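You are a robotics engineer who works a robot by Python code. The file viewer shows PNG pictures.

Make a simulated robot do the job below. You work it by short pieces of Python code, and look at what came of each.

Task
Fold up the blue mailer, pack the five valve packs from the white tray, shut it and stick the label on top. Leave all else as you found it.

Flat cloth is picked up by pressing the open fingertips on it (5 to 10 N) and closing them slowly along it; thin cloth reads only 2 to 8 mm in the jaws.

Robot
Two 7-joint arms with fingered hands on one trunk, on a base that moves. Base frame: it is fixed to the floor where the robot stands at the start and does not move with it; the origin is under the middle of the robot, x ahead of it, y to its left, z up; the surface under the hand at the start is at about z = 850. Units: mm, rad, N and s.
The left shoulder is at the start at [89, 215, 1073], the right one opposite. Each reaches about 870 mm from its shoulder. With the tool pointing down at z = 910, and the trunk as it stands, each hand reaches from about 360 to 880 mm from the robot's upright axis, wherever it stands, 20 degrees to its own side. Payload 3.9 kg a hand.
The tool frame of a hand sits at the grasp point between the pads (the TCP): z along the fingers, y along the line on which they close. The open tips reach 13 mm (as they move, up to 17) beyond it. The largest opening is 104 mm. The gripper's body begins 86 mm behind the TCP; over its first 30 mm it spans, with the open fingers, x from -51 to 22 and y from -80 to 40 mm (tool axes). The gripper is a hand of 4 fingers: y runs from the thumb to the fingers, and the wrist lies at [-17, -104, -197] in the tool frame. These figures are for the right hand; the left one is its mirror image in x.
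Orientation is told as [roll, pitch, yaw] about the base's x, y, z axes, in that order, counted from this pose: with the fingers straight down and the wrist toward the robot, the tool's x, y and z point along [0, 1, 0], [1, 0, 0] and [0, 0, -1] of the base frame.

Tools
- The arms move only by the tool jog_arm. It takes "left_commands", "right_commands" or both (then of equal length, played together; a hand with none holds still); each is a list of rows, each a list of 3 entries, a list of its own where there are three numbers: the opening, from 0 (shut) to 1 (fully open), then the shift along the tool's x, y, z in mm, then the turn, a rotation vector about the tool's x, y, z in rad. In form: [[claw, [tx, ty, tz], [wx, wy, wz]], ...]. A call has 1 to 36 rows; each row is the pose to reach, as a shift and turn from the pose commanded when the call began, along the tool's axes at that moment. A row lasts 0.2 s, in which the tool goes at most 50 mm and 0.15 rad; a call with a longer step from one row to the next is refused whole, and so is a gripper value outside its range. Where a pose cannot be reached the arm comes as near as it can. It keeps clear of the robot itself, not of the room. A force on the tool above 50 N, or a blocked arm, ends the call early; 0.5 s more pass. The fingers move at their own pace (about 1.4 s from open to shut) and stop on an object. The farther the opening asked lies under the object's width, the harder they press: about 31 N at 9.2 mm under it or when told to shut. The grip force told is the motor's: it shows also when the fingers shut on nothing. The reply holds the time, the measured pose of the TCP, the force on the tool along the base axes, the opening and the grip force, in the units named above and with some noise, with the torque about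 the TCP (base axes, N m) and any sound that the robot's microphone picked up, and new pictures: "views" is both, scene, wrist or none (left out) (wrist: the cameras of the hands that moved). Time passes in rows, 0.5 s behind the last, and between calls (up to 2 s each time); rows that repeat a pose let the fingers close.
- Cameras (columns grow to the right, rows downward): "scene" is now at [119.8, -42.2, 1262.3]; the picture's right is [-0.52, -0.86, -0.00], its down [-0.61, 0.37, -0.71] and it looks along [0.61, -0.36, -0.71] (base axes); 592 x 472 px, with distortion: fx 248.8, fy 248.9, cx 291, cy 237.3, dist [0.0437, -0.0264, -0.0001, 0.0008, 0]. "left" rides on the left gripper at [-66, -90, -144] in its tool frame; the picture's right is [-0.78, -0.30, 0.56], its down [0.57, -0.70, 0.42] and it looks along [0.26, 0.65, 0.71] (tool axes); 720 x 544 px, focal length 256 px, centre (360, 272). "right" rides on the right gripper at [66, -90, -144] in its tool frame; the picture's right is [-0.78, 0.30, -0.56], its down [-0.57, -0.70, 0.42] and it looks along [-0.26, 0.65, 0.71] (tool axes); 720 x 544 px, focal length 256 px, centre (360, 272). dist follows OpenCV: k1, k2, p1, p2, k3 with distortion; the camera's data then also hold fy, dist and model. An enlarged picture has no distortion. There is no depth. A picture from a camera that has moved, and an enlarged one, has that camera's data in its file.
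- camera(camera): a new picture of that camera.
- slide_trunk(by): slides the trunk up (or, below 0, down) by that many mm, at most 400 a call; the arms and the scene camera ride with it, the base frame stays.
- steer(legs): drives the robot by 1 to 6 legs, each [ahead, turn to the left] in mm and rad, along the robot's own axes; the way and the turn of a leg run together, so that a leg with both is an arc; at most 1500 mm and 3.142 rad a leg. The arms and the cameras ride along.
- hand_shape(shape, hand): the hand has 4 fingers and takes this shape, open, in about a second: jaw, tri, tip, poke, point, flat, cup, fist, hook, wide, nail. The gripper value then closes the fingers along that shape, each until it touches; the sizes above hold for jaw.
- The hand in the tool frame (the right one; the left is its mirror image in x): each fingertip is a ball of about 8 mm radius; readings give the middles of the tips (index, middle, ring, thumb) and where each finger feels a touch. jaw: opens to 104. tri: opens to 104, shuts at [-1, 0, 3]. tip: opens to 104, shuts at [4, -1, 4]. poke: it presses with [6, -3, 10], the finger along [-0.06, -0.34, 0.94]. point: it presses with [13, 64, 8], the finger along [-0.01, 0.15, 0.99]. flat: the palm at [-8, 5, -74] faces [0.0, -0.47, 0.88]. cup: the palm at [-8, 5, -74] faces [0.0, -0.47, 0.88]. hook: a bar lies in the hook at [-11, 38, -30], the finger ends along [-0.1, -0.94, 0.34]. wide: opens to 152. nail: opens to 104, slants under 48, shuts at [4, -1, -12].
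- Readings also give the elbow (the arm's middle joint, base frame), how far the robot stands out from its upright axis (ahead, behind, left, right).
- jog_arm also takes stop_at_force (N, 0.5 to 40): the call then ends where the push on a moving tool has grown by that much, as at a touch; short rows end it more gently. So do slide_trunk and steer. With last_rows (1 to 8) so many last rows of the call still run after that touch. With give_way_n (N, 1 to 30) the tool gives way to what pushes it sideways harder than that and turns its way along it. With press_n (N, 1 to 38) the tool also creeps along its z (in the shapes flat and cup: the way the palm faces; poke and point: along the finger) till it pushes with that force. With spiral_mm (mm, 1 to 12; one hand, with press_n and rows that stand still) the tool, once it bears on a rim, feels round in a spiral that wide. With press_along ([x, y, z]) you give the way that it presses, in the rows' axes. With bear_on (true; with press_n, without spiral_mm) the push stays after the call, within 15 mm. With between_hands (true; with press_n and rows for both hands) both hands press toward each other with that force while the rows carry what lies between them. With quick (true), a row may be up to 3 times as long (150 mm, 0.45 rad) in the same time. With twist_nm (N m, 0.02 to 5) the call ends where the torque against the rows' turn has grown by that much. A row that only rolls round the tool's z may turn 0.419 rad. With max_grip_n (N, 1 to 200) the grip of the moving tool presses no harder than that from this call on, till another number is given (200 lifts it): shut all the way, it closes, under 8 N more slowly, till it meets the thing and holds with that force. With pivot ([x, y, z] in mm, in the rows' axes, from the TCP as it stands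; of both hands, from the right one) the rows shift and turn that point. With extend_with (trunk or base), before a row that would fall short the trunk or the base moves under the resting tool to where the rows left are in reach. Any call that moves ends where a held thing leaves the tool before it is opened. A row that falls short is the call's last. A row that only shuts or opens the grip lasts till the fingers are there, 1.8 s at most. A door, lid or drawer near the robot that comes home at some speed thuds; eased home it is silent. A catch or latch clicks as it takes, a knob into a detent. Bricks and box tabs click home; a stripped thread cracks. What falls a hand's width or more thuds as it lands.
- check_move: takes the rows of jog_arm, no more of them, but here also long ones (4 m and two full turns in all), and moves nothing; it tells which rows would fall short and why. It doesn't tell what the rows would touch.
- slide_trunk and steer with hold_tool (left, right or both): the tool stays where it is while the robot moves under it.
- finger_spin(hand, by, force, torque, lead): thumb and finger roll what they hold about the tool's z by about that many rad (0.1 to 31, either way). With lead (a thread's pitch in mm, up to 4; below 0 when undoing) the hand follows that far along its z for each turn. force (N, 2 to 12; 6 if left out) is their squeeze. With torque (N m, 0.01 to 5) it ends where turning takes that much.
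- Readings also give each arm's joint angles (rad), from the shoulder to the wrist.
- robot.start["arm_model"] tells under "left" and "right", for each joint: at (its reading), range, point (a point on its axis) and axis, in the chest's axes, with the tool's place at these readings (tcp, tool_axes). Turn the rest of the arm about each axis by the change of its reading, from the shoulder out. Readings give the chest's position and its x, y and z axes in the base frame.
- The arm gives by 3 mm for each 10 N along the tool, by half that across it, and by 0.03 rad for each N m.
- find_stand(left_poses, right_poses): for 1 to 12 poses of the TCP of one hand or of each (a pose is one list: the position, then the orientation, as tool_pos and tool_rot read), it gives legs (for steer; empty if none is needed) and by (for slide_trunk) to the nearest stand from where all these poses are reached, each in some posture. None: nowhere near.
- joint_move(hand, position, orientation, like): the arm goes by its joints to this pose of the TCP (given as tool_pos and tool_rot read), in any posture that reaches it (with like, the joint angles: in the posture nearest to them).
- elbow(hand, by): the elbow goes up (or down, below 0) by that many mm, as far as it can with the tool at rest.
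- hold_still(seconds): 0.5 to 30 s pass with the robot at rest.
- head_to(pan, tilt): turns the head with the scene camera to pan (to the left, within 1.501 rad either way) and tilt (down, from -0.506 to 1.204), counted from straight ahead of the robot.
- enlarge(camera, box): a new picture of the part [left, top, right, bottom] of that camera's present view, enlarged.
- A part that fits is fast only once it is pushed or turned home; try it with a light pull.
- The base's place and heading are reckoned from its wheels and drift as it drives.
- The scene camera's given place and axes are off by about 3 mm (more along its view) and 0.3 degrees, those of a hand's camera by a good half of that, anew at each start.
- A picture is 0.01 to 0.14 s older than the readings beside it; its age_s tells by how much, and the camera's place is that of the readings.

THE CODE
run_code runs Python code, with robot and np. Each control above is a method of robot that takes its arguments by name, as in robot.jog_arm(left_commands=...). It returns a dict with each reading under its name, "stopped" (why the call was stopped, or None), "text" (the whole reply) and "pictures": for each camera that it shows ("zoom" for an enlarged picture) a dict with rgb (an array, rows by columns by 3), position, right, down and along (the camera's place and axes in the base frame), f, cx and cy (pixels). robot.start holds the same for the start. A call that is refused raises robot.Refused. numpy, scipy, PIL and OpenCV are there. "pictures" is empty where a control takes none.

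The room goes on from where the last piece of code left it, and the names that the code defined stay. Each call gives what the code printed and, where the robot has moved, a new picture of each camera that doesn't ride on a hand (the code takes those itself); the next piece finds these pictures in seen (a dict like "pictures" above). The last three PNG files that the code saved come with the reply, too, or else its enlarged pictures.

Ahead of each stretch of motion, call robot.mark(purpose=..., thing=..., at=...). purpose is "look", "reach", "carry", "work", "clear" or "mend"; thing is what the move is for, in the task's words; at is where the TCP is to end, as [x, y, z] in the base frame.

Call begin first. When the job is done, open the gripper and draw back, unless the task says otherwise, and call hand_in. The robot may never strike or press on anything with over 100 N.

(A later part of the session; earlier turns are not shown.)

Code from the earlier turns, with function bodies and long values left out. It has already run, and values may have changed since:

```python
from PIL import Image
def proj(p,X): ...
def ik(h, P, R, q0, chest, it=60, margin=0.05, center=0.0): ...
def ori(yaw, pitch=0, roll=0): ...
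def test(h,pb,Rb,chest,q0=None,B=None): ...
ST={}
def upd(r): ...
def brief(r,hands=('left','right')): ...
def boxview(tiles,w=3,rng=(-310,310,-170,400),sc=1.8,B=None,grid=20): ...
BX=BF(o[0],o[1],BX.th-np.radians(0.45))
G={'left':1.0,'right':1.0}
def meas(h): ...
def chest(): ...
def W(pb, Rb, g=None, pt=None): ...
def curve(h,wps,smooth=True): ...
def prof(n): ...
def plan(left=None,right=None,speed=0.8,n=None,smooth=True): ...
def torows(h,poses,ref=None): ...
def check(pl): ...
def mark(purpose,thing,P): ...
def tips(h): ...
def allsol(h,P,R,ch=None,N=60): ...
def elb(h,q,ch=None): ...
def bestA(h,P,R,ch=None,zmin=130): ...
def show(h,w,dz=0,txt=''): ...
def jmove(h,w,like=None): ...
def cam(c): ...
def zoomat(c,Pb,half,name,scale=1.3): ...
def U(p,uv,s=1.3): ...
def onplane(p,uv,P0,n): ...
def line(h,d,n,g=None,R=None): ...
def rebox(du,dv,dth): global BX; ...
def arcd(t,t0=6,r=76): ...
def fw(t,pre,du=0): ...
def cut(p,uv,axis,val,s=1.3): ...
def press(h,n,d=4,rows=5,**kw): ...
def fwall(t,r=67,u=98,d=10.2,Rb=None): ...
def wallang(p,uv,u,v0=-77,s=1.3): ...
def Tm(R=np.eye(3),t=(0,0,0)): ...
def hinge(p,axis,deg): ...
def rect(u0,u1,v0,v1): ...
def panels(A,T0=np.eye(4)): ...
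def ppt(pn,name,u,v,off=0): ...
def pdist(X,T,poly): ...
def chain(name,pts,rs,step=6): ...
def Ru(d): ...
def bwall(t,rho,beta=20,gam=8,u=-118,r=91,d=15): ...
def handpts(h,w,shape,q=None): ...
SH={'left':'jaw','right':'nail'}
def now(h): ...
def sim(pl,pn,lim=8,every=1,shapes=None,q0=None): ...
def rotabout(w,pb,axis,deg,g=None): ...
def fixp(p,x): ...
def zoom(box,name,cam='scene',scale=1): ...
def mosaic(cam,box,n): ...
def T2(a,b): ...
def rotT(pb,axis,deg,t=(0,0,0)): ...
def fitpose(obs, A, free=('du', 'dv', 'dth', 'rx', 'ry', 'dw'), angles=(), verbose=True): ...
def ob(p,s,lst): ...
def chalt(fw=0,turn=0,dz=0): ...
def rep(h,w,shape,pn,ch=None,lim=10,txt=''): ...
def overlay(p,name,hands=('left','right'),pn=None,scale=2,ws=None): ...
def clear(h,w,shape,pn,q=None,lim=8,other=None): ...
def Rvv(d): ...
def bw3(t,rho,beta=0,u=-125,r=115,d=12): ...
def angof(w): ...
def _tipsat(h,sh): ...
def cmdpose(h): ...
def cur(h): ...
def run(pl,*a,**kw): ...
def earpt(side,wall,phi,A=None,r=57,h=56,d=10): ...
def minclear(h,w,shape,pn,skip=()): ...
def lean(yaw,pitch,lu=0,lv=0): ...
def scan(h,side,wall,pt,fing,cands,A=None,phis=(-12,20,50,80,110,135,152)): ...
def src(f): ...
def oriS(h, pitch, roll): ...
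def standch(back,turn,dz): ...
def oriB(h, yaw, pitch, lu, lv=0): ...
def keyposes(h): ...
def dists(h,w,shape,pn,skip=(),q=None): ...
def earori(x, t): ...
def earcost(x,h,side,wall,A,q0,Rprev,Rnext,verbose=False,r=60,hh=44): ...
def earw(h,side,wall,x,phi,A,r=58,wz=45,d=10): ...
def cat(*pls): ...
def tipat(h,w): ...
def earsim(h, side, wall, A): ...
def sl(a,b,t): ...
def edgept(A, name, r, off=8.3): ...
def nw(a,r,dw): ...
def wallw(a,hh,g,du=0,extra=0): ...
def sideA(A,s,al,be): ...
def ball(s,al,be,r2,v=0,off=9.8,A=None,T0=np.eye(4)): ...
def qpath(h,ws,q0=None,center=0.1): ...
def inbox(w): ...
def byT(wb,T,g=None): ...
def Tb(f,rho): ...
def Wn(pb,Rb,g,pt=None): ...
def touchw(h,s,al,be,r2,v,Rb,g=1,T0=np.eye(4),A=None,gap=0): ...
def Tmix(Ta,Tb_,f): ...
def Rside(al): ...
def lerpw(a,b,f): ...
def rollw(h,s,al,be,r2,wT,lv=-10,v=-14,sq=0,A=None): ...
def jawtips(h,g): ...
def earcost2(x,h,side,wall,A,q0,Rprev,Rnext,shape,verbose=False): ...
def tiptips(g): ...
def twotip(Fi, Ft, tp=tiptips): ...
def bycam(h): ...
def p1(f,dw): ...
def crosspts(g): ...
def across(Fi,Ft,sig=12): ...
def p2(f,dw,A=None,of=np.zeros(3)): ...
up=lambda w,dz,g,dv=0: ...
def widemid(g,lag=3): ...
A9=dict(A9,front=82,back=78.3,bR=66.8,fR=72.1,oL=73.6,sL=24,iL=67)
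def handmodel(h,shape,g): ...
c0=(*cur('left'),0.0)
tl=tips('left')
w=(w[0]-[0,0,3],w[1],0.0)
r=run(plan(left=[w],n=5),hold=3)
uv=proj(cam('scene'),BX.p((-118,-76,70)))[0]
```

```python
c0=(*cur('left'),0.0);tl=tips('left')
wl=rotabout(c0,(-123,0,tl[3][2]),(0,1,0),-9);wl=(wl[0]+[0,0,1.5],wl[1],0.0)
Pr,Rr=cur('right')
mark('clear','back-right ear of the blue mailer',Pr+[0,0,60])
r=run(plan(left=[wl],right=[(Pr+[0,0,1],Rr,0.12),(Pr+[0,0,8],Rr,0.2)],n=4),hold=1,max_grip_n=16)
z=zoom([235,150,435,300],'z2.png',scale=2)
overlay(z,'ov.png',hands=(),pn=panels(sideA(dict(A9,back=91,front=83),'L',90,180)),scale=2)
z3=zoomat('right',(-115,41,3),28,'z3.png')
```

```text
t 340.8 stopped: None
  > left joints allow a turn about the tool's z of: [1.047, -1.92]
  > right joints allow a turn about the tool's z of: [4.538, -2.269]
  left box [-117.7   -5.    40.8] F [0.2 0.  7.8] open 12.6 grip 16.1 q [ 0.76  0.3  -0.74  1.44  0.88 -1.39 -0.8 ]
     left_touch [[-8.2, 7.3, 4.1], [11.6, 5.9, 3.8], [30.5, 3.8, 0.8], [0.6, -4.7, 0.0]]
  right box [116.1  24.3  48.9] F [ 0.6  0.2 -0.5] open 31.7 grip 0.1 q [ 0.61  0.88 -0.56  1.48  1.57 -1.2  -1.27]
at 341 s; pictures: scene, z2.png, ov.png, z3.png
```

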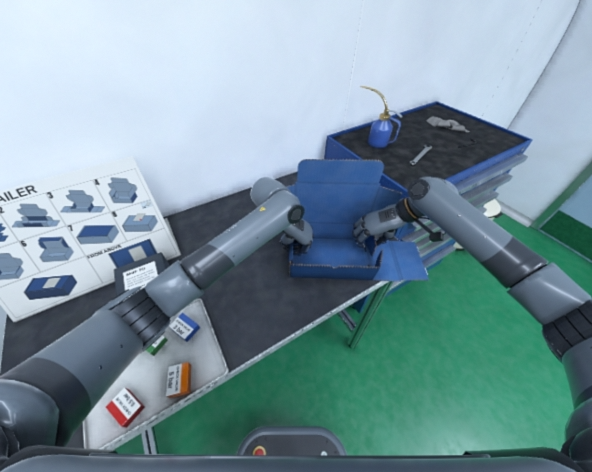

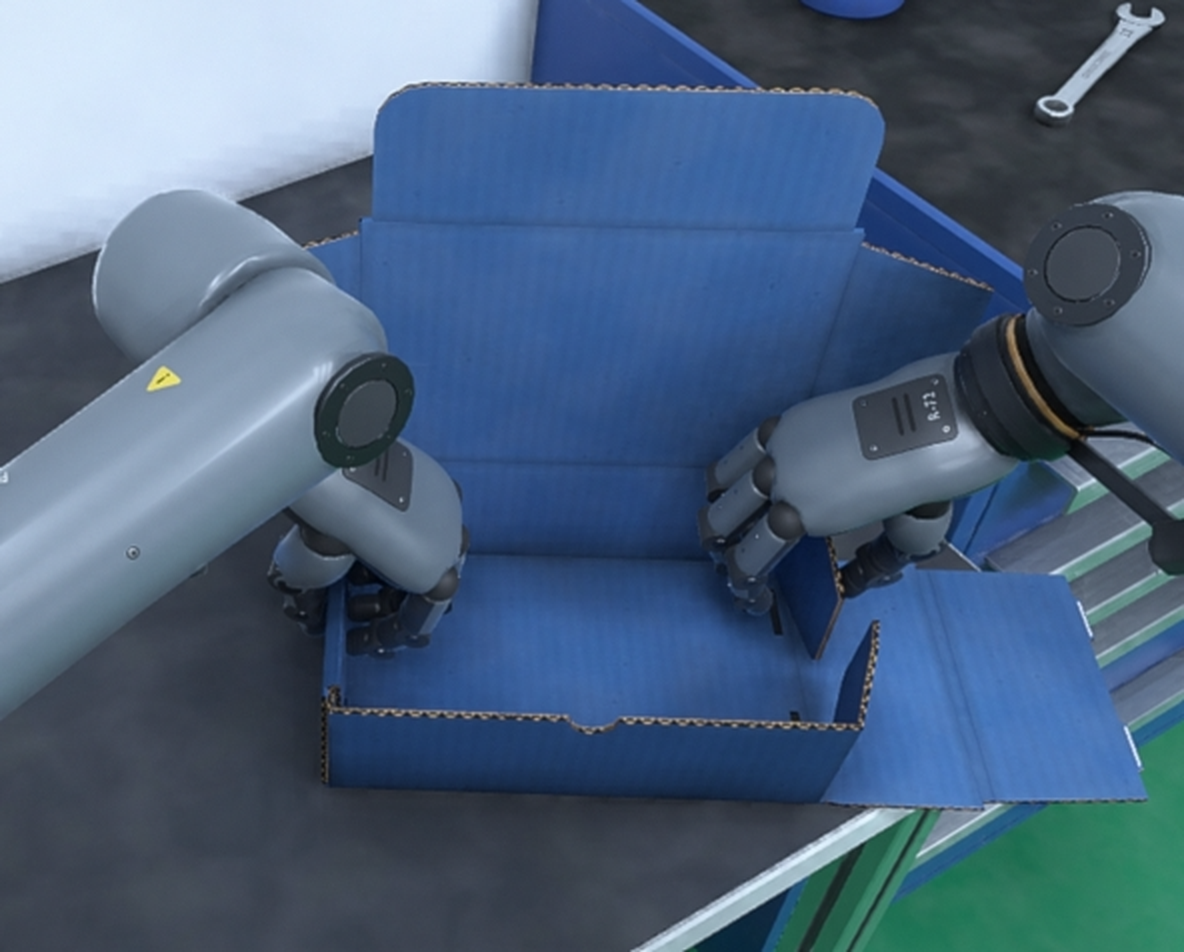

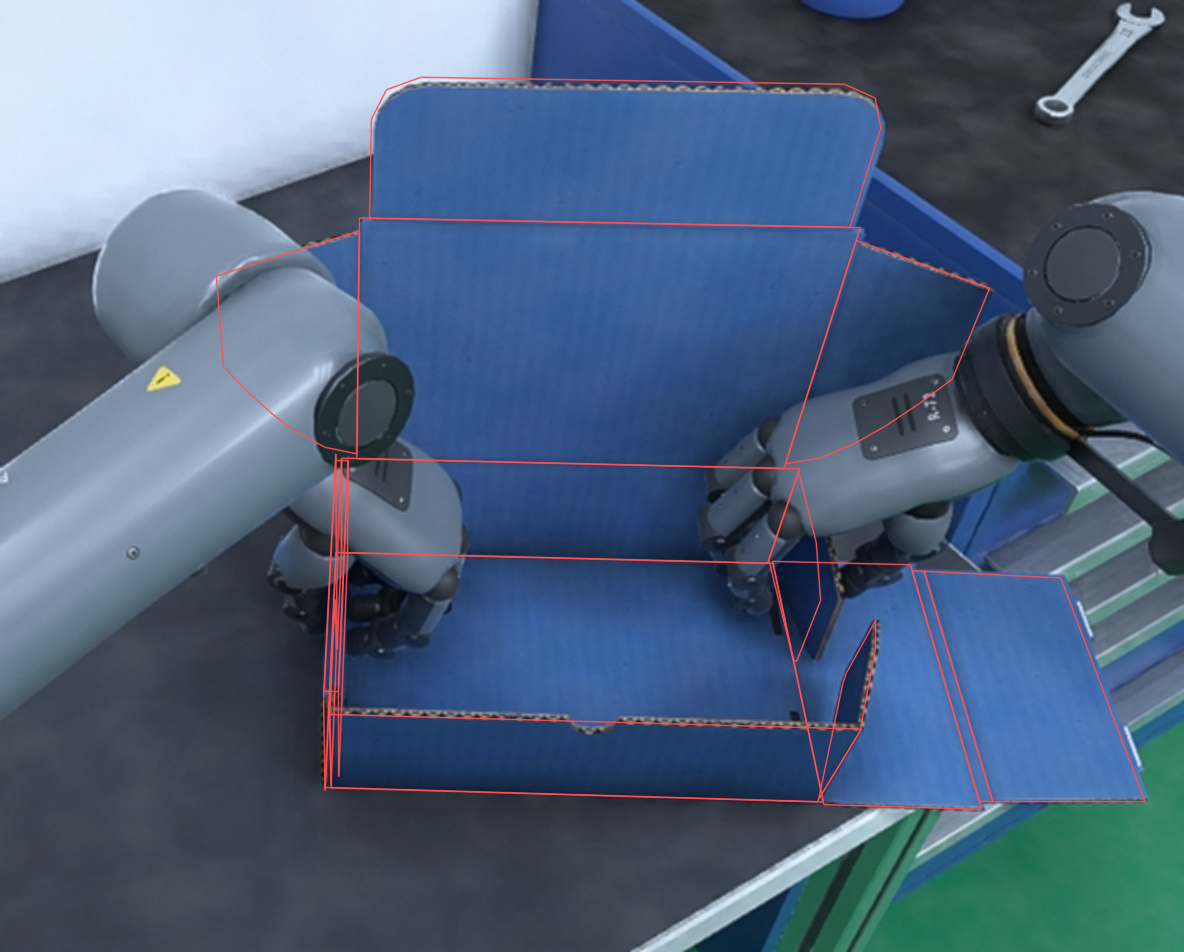

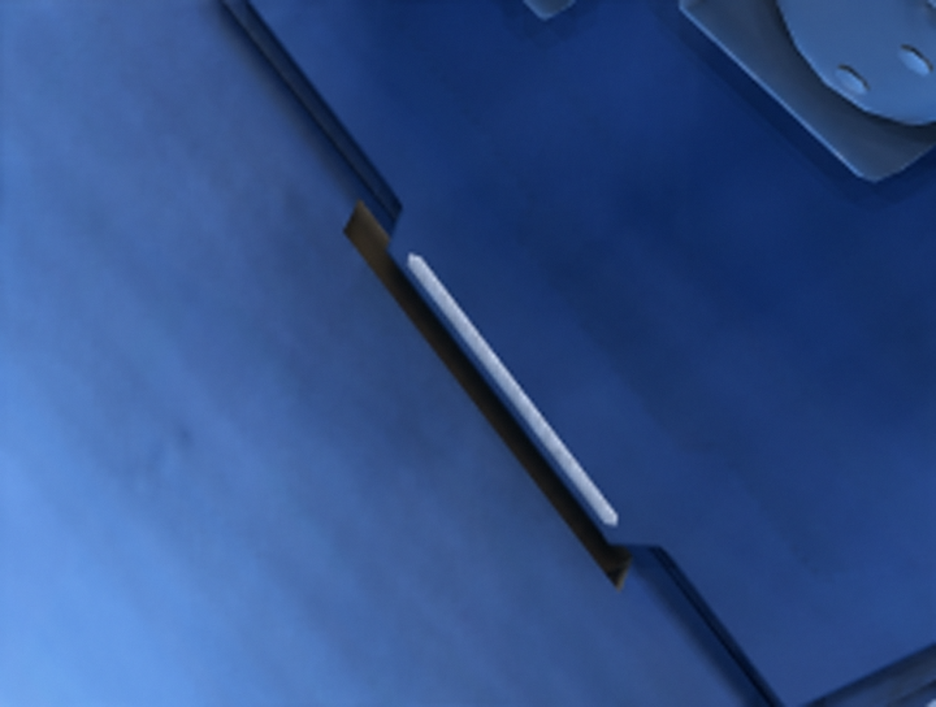

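```python
import inspect
names=['upd','brief','rebox','ori','lean','oriB','rotabout','rotT','W','inbox','byT','lerpw','up','cat','plan','run','check','sim','qpath','line','press','mark','jmove','bestA','meas','cur','cmdpose','bycam','tips','handmodel','clear','dists','panels','ppt','sideA','ball','touchw','rollw','jawtips','tiptips','edgept','earpt','earw','earori','earsim','tipat','cam','zoom','zoomat','overlay','proj','onz','tri','cut','boxview','planeview','mosaic','ob','fitpose','xf2','xfR','xbR','xb']
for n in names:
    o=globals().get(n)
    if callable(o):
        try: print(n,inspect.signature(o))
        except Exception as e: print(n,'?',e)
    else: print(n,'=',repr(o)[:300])
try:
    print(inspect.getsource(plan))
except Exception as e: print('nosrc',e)
print(A9)
p=cam('scene')
zoom([235,150,435,300],'z2.png',scale=2)
```

```text
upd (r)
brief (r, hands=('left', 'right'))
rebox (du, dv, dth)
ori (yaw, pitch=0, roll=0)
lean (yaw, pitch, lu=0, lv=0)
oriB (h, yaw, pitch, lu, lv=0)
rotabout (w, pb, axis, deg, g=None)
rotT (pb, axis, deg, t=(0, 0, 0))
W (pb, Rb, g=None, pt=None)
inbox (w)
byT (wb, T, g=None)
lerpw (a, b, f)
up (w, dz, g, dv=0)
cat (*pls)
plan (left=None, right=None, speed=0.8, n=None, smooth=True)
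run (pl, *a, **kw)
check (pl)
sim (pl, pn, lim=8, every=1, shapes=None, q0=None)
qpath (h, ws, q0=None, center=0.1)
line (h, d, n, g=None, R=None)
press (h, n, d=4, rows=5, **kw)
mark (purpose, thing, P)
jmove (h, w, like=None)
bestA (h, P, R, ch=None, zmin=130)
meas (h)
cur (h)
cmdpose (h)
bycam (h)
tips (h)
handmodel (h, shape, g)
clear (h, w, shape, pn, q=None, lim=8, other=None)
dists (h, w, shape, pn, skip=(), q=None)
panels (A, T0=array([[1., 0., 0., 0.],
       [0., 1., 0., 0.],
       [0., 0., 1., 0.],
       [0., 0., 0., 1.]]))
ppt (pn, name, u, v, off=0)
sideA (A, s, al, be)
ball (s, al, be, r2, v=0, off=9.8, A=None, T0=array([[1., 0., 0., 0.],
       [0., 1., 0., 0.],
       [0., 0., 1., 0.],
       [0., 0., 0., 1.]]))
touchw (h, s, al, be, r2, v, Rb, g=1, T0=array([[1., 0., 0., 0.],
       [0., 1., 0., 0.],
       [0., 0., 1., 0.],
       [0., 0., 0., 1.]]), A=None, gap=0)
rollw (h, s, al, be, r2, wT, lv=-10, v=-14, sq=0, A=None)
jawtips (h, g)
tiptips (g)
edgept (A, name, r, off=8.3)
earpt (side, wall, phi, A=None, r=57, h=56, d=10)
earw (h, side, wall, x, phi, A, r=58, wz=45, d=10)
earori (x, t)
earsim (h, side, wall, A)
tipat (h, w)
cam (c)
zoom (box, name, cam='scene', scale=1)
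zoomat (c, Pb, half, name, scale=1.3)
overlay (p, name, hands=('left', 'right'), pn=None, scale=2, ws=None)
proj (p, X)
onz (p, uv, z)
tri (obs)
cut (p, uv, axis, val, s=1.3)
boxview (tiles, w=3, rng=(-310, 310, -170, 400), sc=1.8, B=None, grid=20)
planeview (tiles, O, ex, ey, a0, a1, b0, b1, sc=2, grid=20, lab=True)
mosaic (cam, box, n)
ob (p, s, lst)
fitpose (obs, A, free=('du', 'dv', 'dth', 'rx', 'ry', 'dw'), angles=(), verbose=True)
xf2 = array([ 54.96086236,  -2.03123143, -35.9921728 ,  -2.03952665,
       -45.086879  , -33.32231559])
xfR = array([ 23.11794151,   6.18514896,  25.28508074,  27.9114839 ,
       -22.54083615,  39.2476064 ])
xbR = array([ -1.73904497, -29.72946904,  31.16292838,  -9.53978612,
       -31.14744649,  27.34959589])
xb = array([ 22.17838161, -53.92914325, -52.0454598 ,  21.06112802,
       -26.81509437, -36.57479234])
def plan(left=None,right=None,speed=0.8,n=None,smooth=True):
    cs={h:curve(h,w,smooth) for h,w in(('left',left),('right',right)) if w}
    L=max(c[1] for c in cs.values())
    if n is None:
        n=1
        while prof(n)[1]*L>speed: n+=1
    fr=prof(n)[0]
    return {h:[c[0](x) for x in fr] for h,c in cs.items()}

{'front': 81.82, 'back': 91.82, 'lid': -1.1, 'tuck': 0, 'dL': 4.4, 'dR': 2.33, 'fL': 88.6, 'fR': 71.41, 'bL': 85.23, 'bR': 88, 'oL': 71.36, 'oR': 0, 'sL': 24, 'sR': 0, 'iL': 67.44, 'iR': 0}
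at 341 s; pictures: z2.png
```

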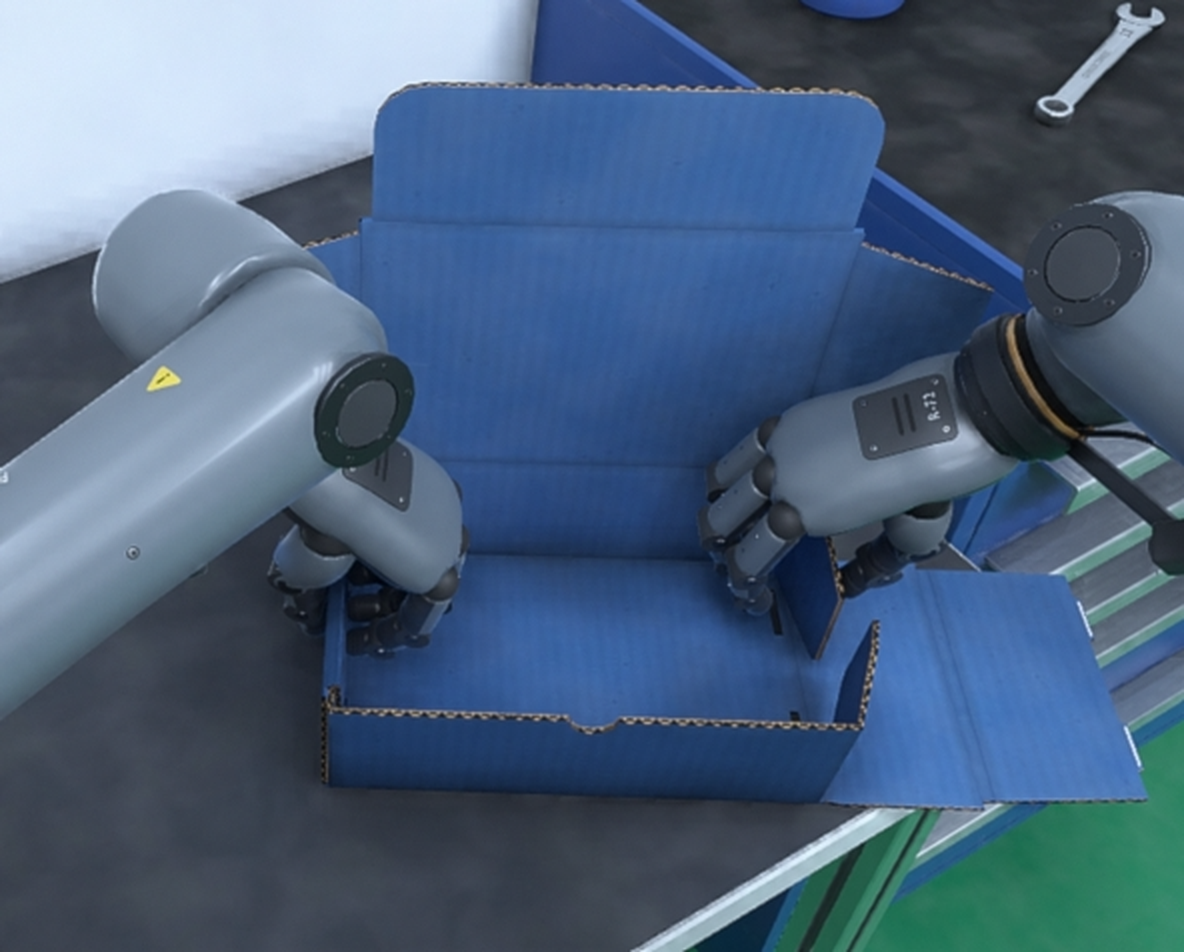

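```python
AC=dict(A9,back=91,front=83.5,bR=78,fR=71)
pnC=panels(sideA(AC,'L',90,180))
p=cam('right');Image.fromarray(p['rgb']).resize((1080,816)).save('r.png')
zoomat('right',(-115,-30,35),70,'z1.png')
p=cam('left');Image.fromarray(p['rgb']).resize((1080,816)).save('l.png')
print(tips('left').round(1),tips('right').round(1))
for k in ST:
    if 'touch' in k or 'press' in k: print(k,ST[k])
print(G,SH)
```

```text
[[-107.1  -12.    34.1]
 [-105.6    6.4   37.4]
 [-107.1   24.3   44.6]
 [-127.4   -4.1   41.5]] [[ 93.7  16.2  43.3]
 [ 93.2  35.7  46.7]
 [ 92.5  53.6  54.7]
 [141.2  25.8  46. ]]
left_still pressing with 18
left_touch [[-8.2, 7.3, 4.1], [11.6, 5.9, 3.8], [30.5, 3.8, 0.8], [0.6, -4.7, 0.0]]
right_touch [[7.3, -2.5, 4.2], [-10.5, -2.1, 2.7], [-29.9, -1.9, 0.1], [0.3, -5.1, 1.7]]
right_still pressing with 22
{'left': 0.0, 'right': 0.2} {'left': 'jaw', 'right': 'wide'}
at 341 s; pictures: r.png, z1.png, l.png
```

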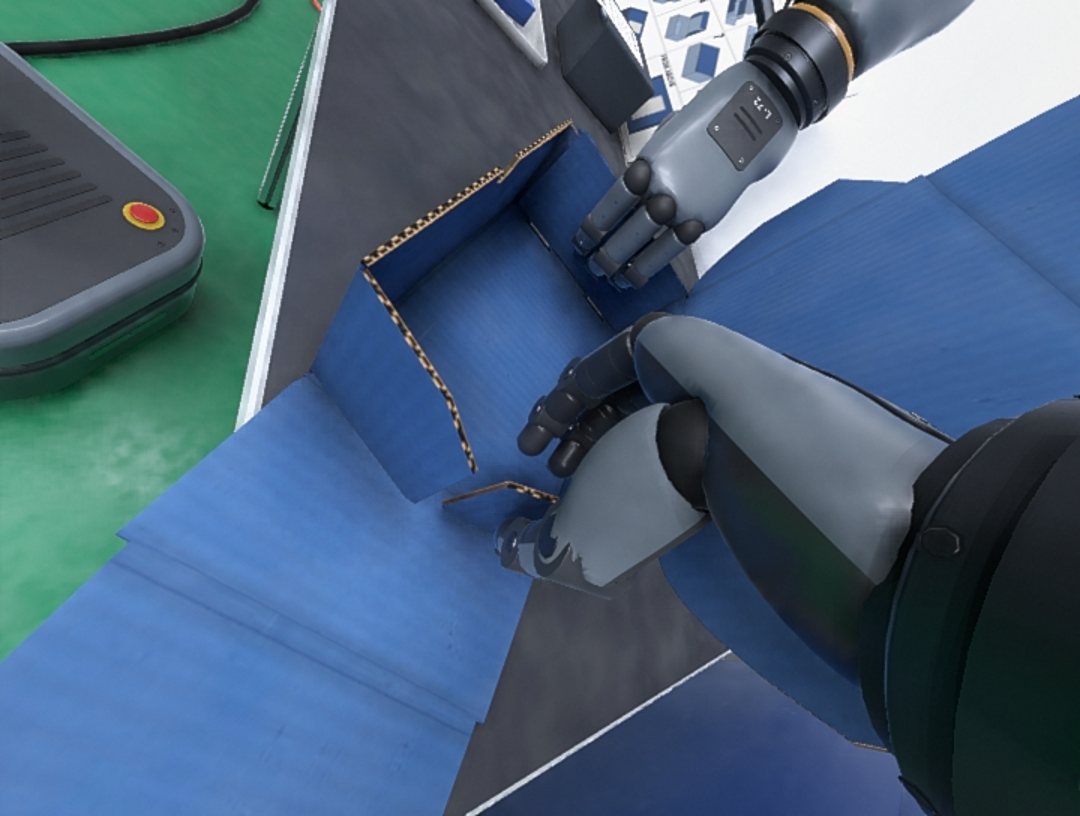

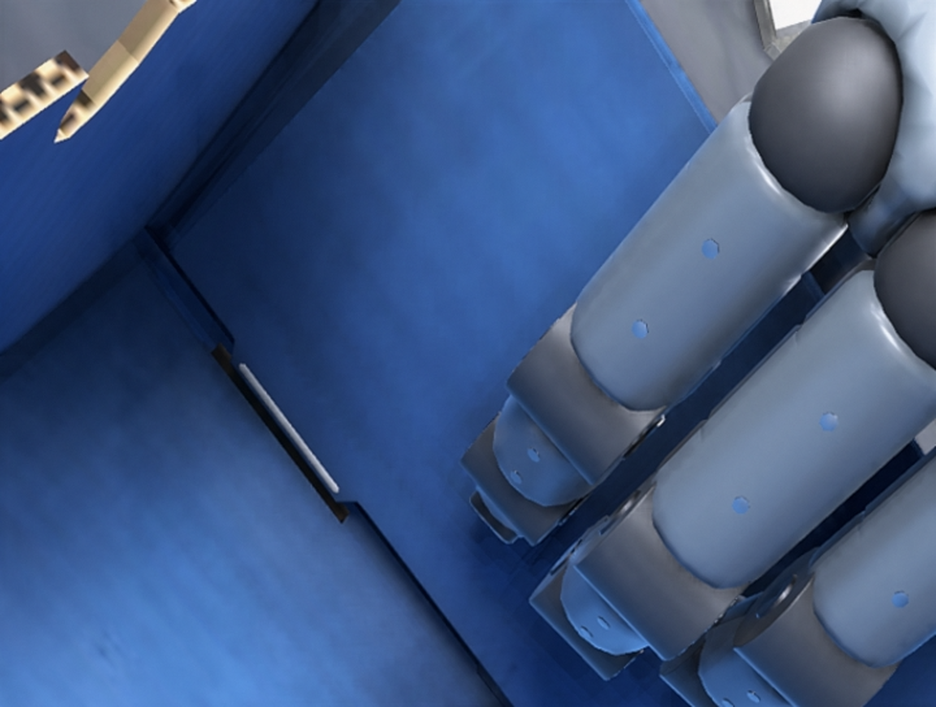

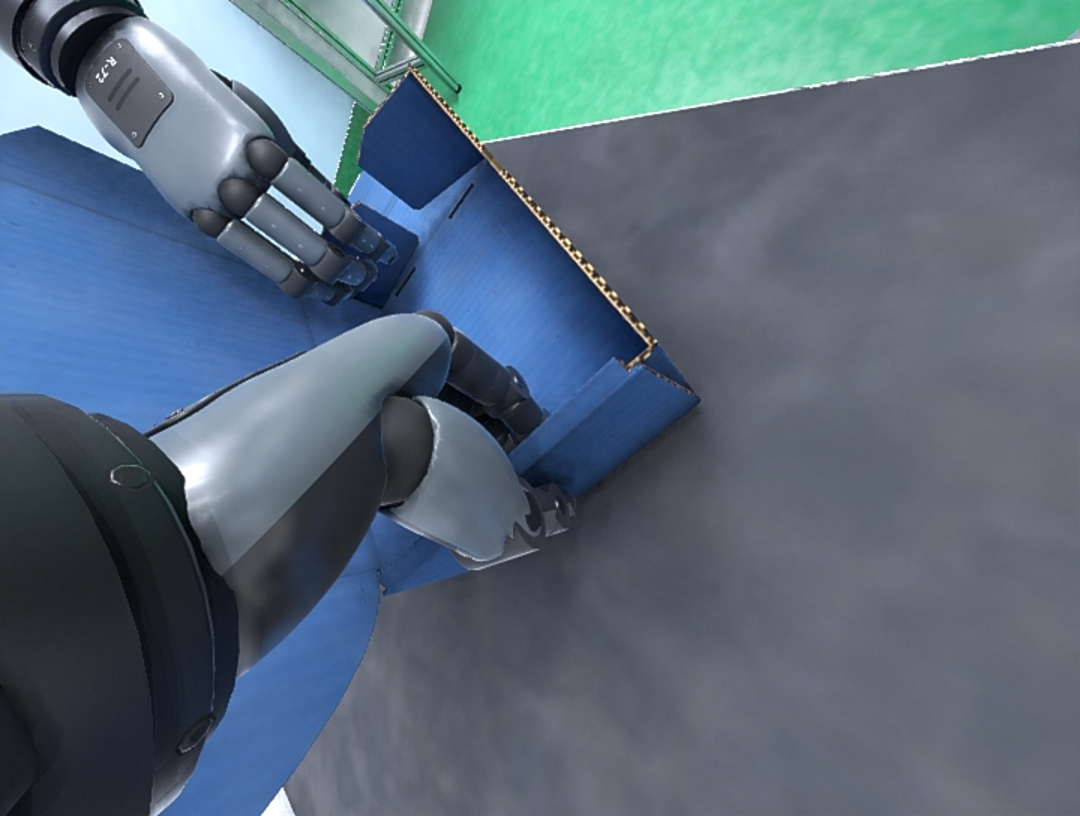

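```python
c=(*cur('right'),G['right'])
print(inbox(c)[0].round(1))
pnC=panels(sideA(AC,'L',90,180))
# outer face of front wall at w=62
for a in (83.5,90,92):
    pn_=panels(dict(AC,front=a));print(a,ppt(pn_,'front',-90,-77-62,-1.5-8).round(1))
I0=np.array([7,8,4.])
best=[]
for yaw in (0,10,20,30):
  for pit in (30,40,50):
    for ui in (-80,-95,-105):
        w=W((ui,-86,62),ori(yaw,pit),0,pt=I0)
        q,ep,er=ik('right',w[0],w[1],ST['right_joint angles'],chest(),center=0.1)
        pn_=panels(sideA(dict(AC,front=90),'L',90,180))
        t=clear('right',w,'wide',pn_,q,8,handpts('left',(*meas('left'),0),'jaw',np.array(ST['left_joint angles'])))
        print(yaw,pit,ui,round(ep,1),np.round(q,2),t)
```

```text
[116.4  24.   49. ]
83.5 [-90.  -93.5  62. ]
90 [-90.  -86.5  63.5]
92 [-90.  -84.3  63.8]
0 30 -80 0.1 [-0.35 -0.09 -0.66  1.9  -1.03 -0.71  0.85] front/middle0:-1 front/index0:-1 front/ring:-1 front/middle1:1 front/index1:1
0 30 -95 0.1 [-0.33 -0.1  -0.68  1.87 -1.06 -0.74  0.89] front/middle0:-1 front/index0:-1 front/ring:-1 front/middle1:1 front/index1:1
0 30 -105 0.1 [-0.32 -0.11 -0.7   1.85 -1.08 -0.75  0.91] front/middle0:-1 front/index0:-1 front/ring:-1 front/middle1:1 front/index1:1 fL/index0:7 iL/index0:7
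0 40 -80 0.1 [-0.49 -0.2  -0.54  1.81 -1.55 -0.37  1.24] front/index0:-0 front/ring:-0 front/middle0:-0 front/index1:4 front/middle1:4
0 40 -95 0.1 [-0.48 -0.21 -0.56  1.79 -1.58 -0.4   1.27] front/index0:-0 front/ring:-0 front/middle0:-0 front/index1:4 front/middle1:4
0 40 -105 0.1 [-0.47 -0.21 -0.58  1.77 -1.6  -0.43  1.29] front/index0:-0 front/ring:-0 front/middle0:-0 front/index1:4 front/middle1:4 fL/index0:7 iL/index0:7
0 50 -80 0.1 [-0.56 -0.18 -0.48  2.1   1.86  0.24 -2.21] front/middle0:-0 front/ring:-0 front/index0:-0 front/index1:7 front/middle1:7
0 50 -95 0.2 [-0.58 -0.24 -0.51  2.08  1.77  0.22 -2.18] front/middle0:-0 front/ring:-0 front/index0:-0 front/index1:7 front/middle1:7
0 50 -105 0.1 [-0.35  0.   -0.6   1.7  -1.91 -0.55  1.79] front/middle0:-0 front/ring:-0 front/index0:-0 fL/index0:7 iL/index0:7 front/index1:7 front/middle1:7
10 30 -80 0.0 [-0.34 -0.02 -0.63  1.98 -0.72 -0.64  0.57] front/ring:-7 front/middle0:-4 front/middle1:-1 front/index0:-1 front/index1:1
10 30 -95 0.0 [-0.32 -0.04 -0.65  1.95 -0.77 -0.65  0.62] front/ring:-7 front/middle0:-4 front/middle1:-1 front/index0:-1 front/index1:1
10 30 -105 0.0 [-0.31 -0.05 -0.67  1.93 -0.8  -0.66  0.64] front/ring:-7 front/middle0:-4 front/middle1:-1 front/index0:-1 front/index1:1 fL/index0:7 iL/index0:7
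10 40 -80 0.1 [-0.57 -0.32 -0.54  1.92 -0.75 -0.21  0.28] front/ring:-7 front/middle0:-4 front/index0:-0 front/middle1:1 front/index1:4
10 40 -95 0.1 [-0.56 -0.32 -0.54  1.87 -0.95 -0.19  0.49] front/ring:-7 front/middle0:-4 front/index0:-0 front/middle1:1 front/index1:4
10 40 -105 0.1 [-0.54 -0.3  -0.55  1.84 -1.1  -0.19  0.65] front/ring:-7 front/middle0:-4 front/index0:-0 front/middle1:1 front/index1:4 fL/index0:7 iL/index0:7
10 50 -80 1.1 [-0.63 -0.35 -0.53  1.95 -0.04 -0.01 -0.47] front/ring:-7 front/middle0:-4 front/index0:-0 front/middle1:4 front/index1:7
10 50 -95 4.1 [-0.63 -0.35 -0.55  1.96  0.1  -0.01 -0.61] front/ring:-7 front/middle0:-4 front/index0:-0 front/middle1:4 front/index1:7
10 50 -105 6.0 [-0.63 -0.35 -0.56  1.96  0.23 -0.01 -0.75] front/ring:-7 front/middle0:-4 front/index0:-0 front/middle1:4 fL/index0:7 front/index1:7 iL/index0:7
20 30 -80 0.0 [-0.29  0.11 -0.6   2.05 -0.38 -0.63  0.34] front/ring:-9 front/middle0:-7 front/middle1:-4 front/index0:-1 front/index1:1
20 30 -95 0.0 [-0.27  0.08 -0.63  2.03 -0.43 -0.63  0.37] front/ring:-9 front/middle0:-7 front/middle1:-4 front/index0:-1 front/index1:1
20 30 -105 0.0 [-0.27  0.06 -0.65  2.01 -0.46 -0.63  0.39] front/ring:-9 front/middle0:-7 front/middle1:-4 front/index0:-1 front/index1:1 fL/index0:7 iL/index0:7
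20 40 -80 0.0 [-0.44 -0.07 -0.54  2.02 -0.28 -0.33  0.03] front/ring:-9 front/middle0:-7 front/middle1:-2 front/index0:-0 front/index1:4
20 40 -95 0.0 [-0.44 -0.11 -0.56  1.99 -0.34 -0.32  0.06] front/ring:-9 front/middle0:-7 front/middle1:-2 front/index0:-0 front/index1:4
20 40 -105 0.0 [-0.44 -0.14 -0.57  1.97 -0.39 -0.31  0.08] front/ring:-9 front/middle0:-7 front/middle1:-2 front/index0:-0 front/index1:4 fL/index0:7 iL/index0:7
20 50 -80 0.0 [-0.49 -0.1  -0.51  2.    0.09 -0.1  -0.36] front/ring:-9 front/middle0:-7 front/index0:-0 front/middle1:1 front/index1:7 front/thumb0:8
20 50 -95 0.0 [-0.5  -0.14 -0.54  1.97  0.04 -0.09 -0.35] front/ring:-9 front/middle0:-7 front/index0:-0 front/middle1:1 front/index1:7 front/thumb0:8
20 50 -105 0.0 [-0.5  -0.17 -0.55  1.95  0.   -0.08 -0.34] front/ring:-9 front/middle0:-7 front/index0:-0 front/middle1:1 front/index1:7 fL/index0:7 iL/index0:7
30 30 -80 0.0 [-0.21  0.27 -0.58  2.1  -0.04 -0.62  0.17] front/middle0:-9 front/middle1:-5 front/ring:-3 front/index0:-1 front/index1:1
30 30 -95 0.0 [-0.19  0.24 -0.61  2.08 -0.09 -0.63  0.19] front/middle0:-9 front/middle1:-5 front/ring:-3 front/index0:-1 front/index1:1
30 30 -105 0.0 [-0.19  0.21 -0.63  2.06 -0.13 -0.63  0.21] front/middle0:-9 front/middle1:-5 front/ring:-3 front/index0:-1 front/index1:1 fL/index0:7 iL/index0:7
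30 40 -80 0.0 [-0.33  0.15 -0.52  2.08  0.09 -0.38 -0.11] front/middle0:-8 front/ring:-5 front/middle1:-4 front/index0:-1 front/index1:3 front/thumb0:7
30 40 -95 0.0 [-0.32  0.12 -0.55  2.05  0.04 -0.38 -0.09] front/middle0:-8 front/ring:-5 front/middle1:-4 front/index0:-1 front/index1:3 front/thumb0:7
30 40 -105 0.0 [-0.32  0.09 -0.56  2.03 -0.   -0.38 -0.07] front/middle0:-8 front/ring:-5 front/middle1:-4 front/index0:-1 front/index1:3 fL/index0:7 front/thumb0:7
30 50 -80 0.0 [-0.37  0.17 -0.51  2.05  0.43 -0.15 -0.44] front/middle0:-8 front/ring:-7 front/middle1:-3 front/index0:-0 front/thumb0:6 front/index1:6
30 50 -95 0.0 [-0.36  0.12 -0.53  2.03  0.37 -0.15 -0.42] front/middle0:-8 front/ring:-7 front/middle1:-3 front/index0:-0 front/thumb0:6 front/index1:6
30 50 -105 0.0 [-0.36  0.09 -0.54  2.01  0.33 -0.15 -0.41] front/middle0:-8 front/ring:-7 front/middle1:-3 front/index0:-0 front/thumb0:6 front/index1:6 fL/index0:7
at 341 s; pictures: none, as the robot has not moved
```

```python
RF=ori(-3,32)
w1=up(c,42,0.2,dv=-6)
w2=W((40,-75,128),sl(inbox(c)[1],RF,0.45),0.0)
w3=W((-90,-112,88),sl(inbox(c)[1],RF,0.95),0.0,pt=I0)
w4=W((-100,-100,62),RF,0.0,pt=I0)
pl=plan(right=[w1,w2,w3,w4])
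sim(pl,pnC,lim=8);check(pl)
```

```text
0 r bR/thumb0:-1  
17 r front/index0:6 front/middle0:7 front/index1:7 front/ring:8 front/middle1:8  [-0.11  0.21 -0.89  1.88 -1.04 -1.04  1.24]
rows [18]
every row is in reach
right fingertips at the last pose, as now bent (base frame): [[462.0, -257.0, 920.0], [451.0, -274.0, 920.0], [438.0, -289.0, 923.0], [422.0, -242.0, 896.0]]
at 341 s; pictures: scene
```

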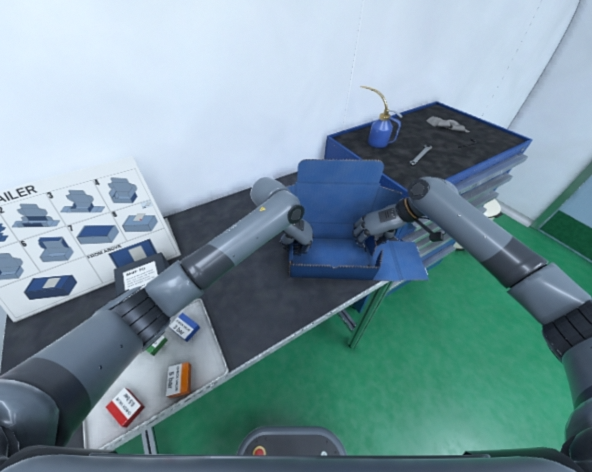

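```python
w5=W((-100,-85.5,62.5),RF,0.0,pt=I0)
mark('reach','mailer front wall',w4[0])
r=run(pl,stop_at_force=None) if False else run(pl)
print(tips('right').round(1))
mark('work','mailer front wall',w5[0])
r=run(line('right',(0,14.5,0.5),6),stop_at_force=12)
print(tips('right').round(1),tips('left').round(1))
zoom([235,150,435,300],'z2.png',scale=2)
zoomat('left',(-118,-60,65),45,'z1.png')
```

```text
t 344.9 stopped: None
  > right joints allow a turn about the tool's z of: [0.524, -2.618]
  left box [-116.9   -4.2   41.2] F [-0.6 -1.2  9.4] open 9.2 grip 16.0 q [ 0.76  0.3  -0.74  1.45  0.88 -1.39 -0.8 ]
     left_touch [[-8.1, 6.4, 4.5], [11.0, 6.4, 4.5], [29.9, 3.8, 2.4], [0.0, -4.0, 1.2]]
  right box [ -93.1 -109.9   61.9] F [ 0.4 -0.1 -0.1] open 0.0 grip 16.2 q [-0.17  0.16 -0.85  1.88 -1.08 -0.99  1.21]
[[ -99.9 -103.6   60.5]
 [ -81.8 -106.7   60.5]
 [ -62.5 -107.6   62.9]
 [ -92.8 -112.2   58. ]]
t 346.4 stopped: None
  > right joints allow a turn about the tool's z of: [0.698, -2.618]
  left box [-117.8   -3.4   41.4] F [-1.2  5.3  7.3] open 9.1 grip 16.0 q [ 0.76  0.3  -0.74  1.44  0.87 -1.38 -0.8 ]
     left_touch [[-8.1, 7.3, 5.1], [10.7, 6.1, 5.1], [30.1, 4.0, 2.2], [0.7, -4.0, 0.4]]
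  right box [-92.3 -98.4  62.2] F [  2.1 -10.9   1.7] open 0.0 grip 16.1 q [-0.04  0.24 -0.9   1.86 -1.   -1.08  1.28]
     right_touch [None, [-10.4, 20.6, -1.6], None, None]
[[ -99.   -92.    60.8]
 [ -81.5  -99.3   60.2]
 [ -61.7  -96.3   63.2]
 [ -93.1 -101.7   57. ]] [[-107.1  -10.3   34.7]
 [-106.2    8.    36.8]
 [-106.1   26.5   44.5]
 [-126.5   -2.9   42.3]]
at 346 s; pictures: scene, z2.png, z1.png
```

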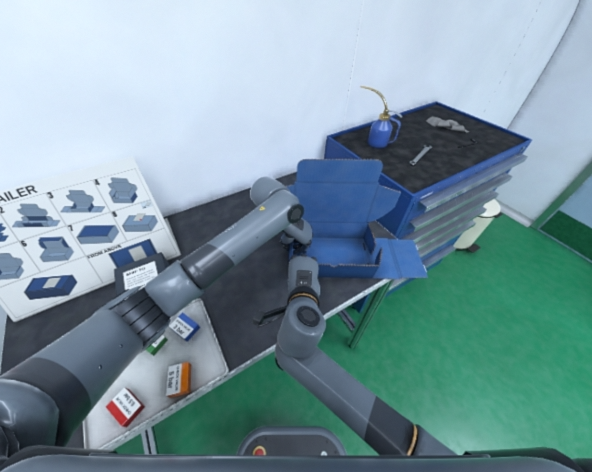

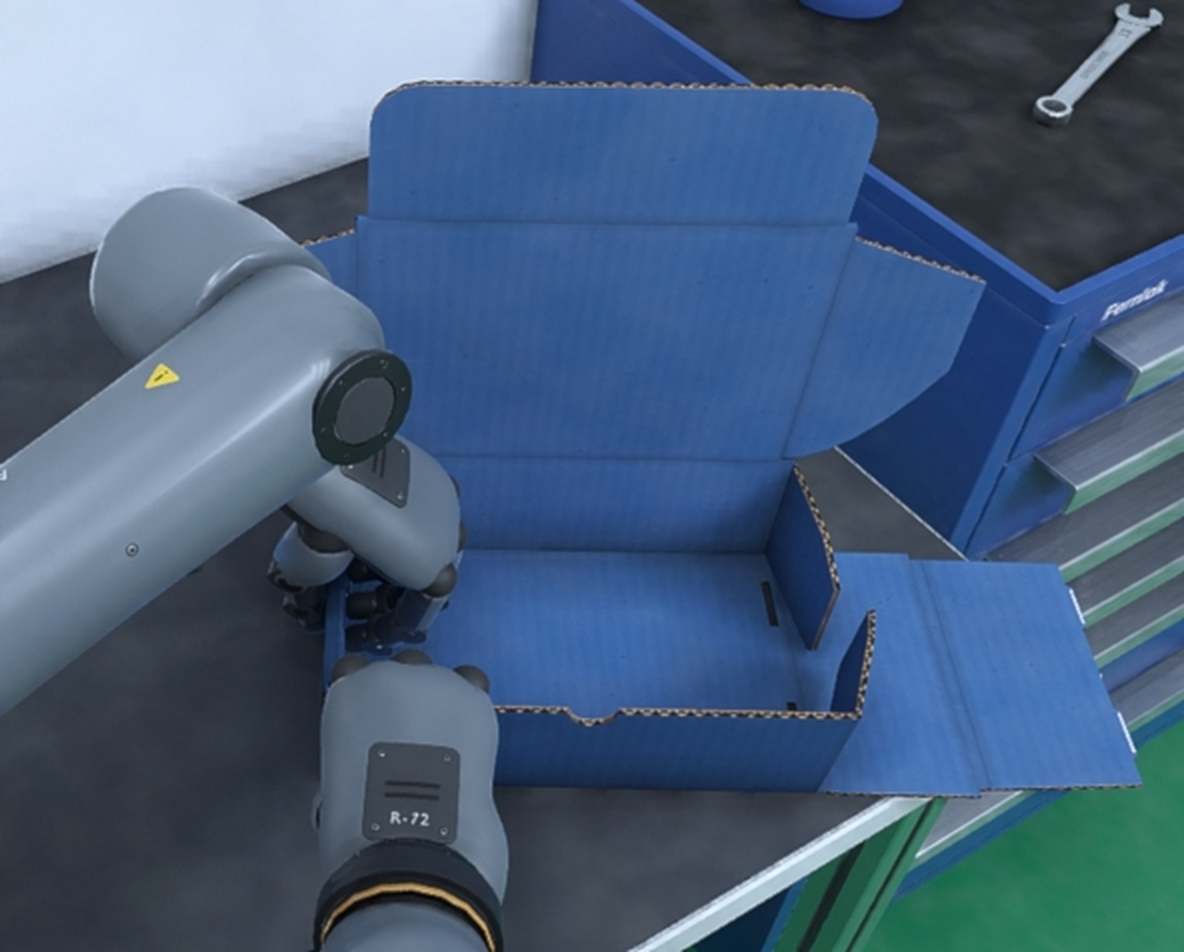

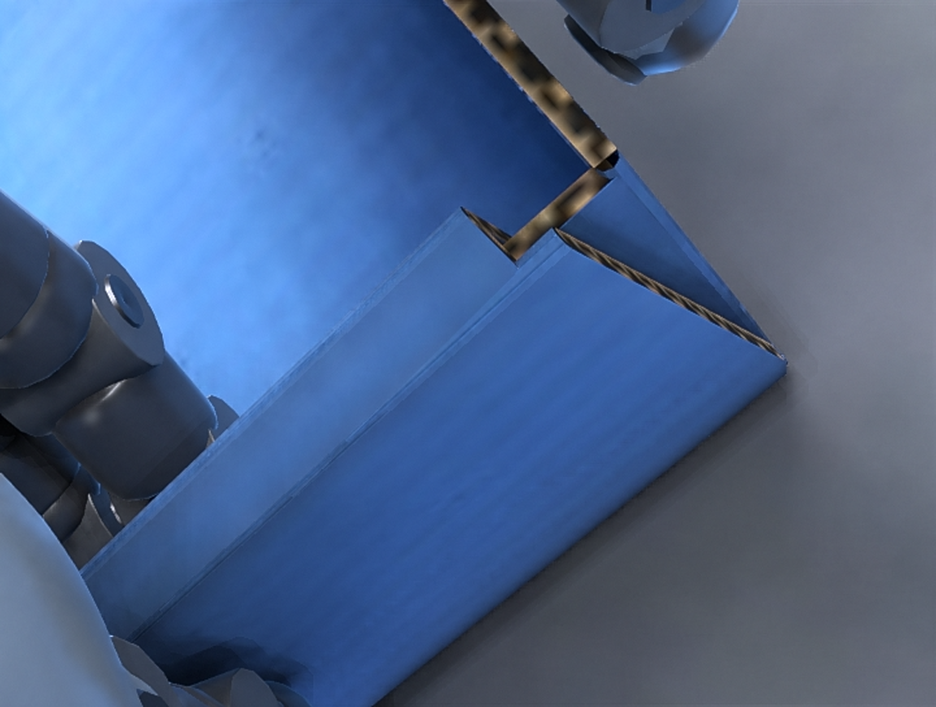

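```python
mark('work','mailer front wall',cur('right')[0]+BX.M@np.array([0,6,0]))
r=run(line('left',(0,0,0),1),max_grip_n=8,quiet=True)
r=run(line('right',(0,6,0),4),stop_at_force=8)
print(tips('right').round(1),tips('left').round(1))
zoom([235,150,435,300],'z2.png',scale=2)
zoomat('left',(-118,-60,65),45,'z1.png')
```

```text
t 348.2 stopped: None
  > right joints allow a turn about the tool's z of: [0.698, -2.618]
  left box [-118.3   -3.7   37.3] F [-1.3  5.5  2.1] open 10.3 grip 8.2 q [ 0.76  0.3  -0.74  1.44  0.87 -1.38 -0.8 ]
     left_touch [[-7.6, 7.2, 3.8], [11.5, 4.9, 5.8], None, [1.2, -5.1, 0.7]]
  right box [-93.2 -90.9  61.2] F [ 0.7 -7.3  2. ] open 0.0 grip 16.1 q [-0.04  0.24 -0.89  1.85 -0.99 -1.07  1.27]
     right_touch [None, [-10.1, 21.7, -2.3], None, None]
[[-99.9 -84.6  59.8]
 [-82.  -90.7  59.4]
 [-62.6 -88.8  62.2]
 [-94.  -94.2  56. ]] [[-106.8  -11.3   29.4]
 [-106.7    7.7   32.7]
 [-107.9   25.6   40. ]
 [-129.9   -3.1   39.1]]
at 348 s; pictures: scene, z2.png, z1.png
```

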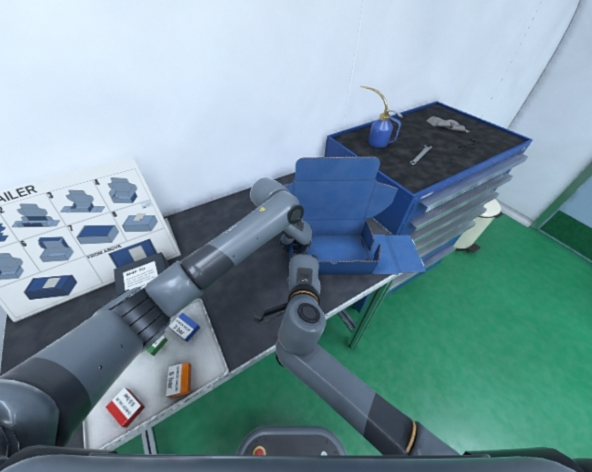

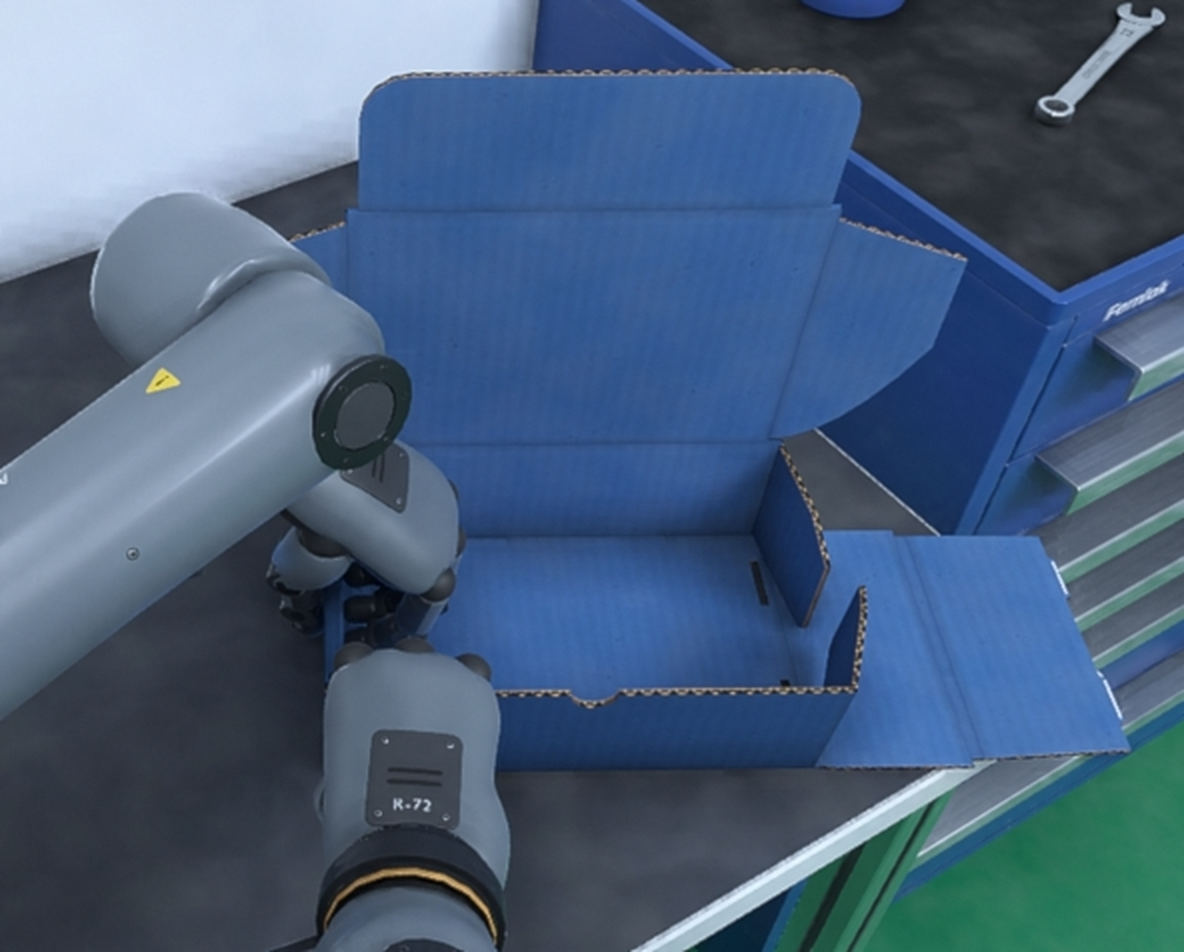

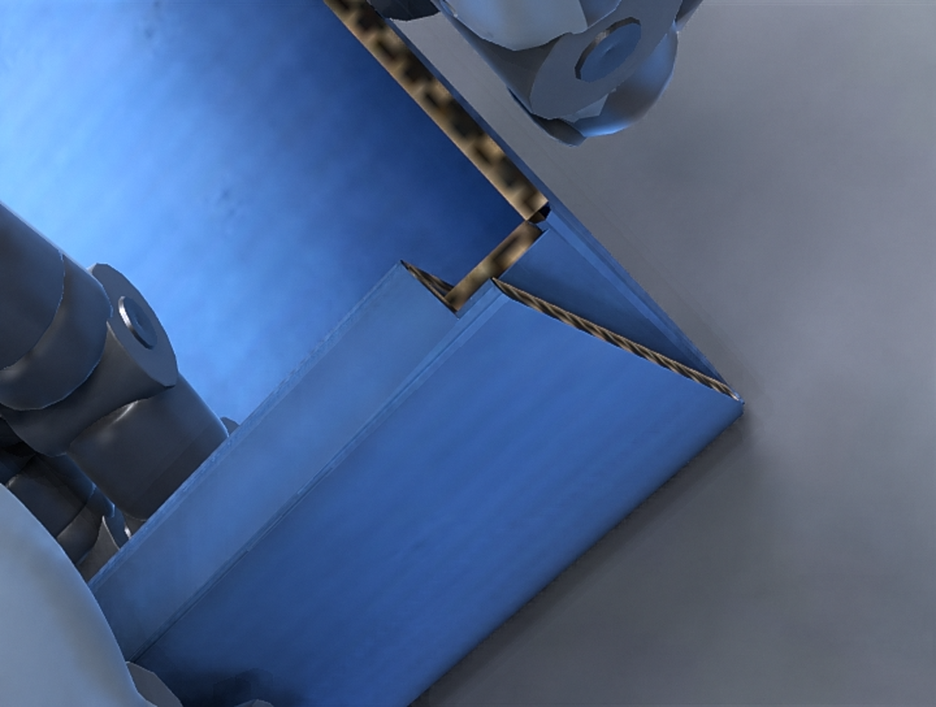

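```python
p=zoom([235,150,435,300],'z2.png',scale=2)
obs=ob(p,2,[((1128,749),'iR',(278,-71.5),0),((1042,537),'iR',(278,71.5),0),((972,766),'oR',(197.5,-78.5),0),((893,531),'oR',(197.5,78.5),0),
 ((855,690),'front',(118.5,-153),0),((570,693),'front',(-10.5,-153),0),((620,692),'front',(10.5,-153),0),((753,534),'base',(117,75.5),1.5),((838,206),'lid',(110.5,304),0),((347,210),'lid',(-110.5,304),0),
 ((863,588),'fR',(191,-135),0),((827,563),'bR',(191,135),0)])
res,pn=fitpose(obs,sideA(AC,'L',90,180),free=('du','dv','dth'),angles=('front','back','lid','fR','bR','oR'))
```

```text
{'du': -2.11, 'dv': 15.08, 'dth': 2.35, 'front': 83.36, 'back': 89.73, 'lid': 2.51, 'fR': 71.14, 'bR': 80.4, 'oR': 1.39} res [ 1.7  0.8 -1.3 -0.3  0.2 -0.1 -0.6 -0.3 -0.   0.4  0.4 -0.3 -1.3  0.1
 -1.5  0.9  1.6  0.   0.5 -0.6  0.2 -0.9 -0.  -0. ]
at 348 s; pictures: z2.png
```

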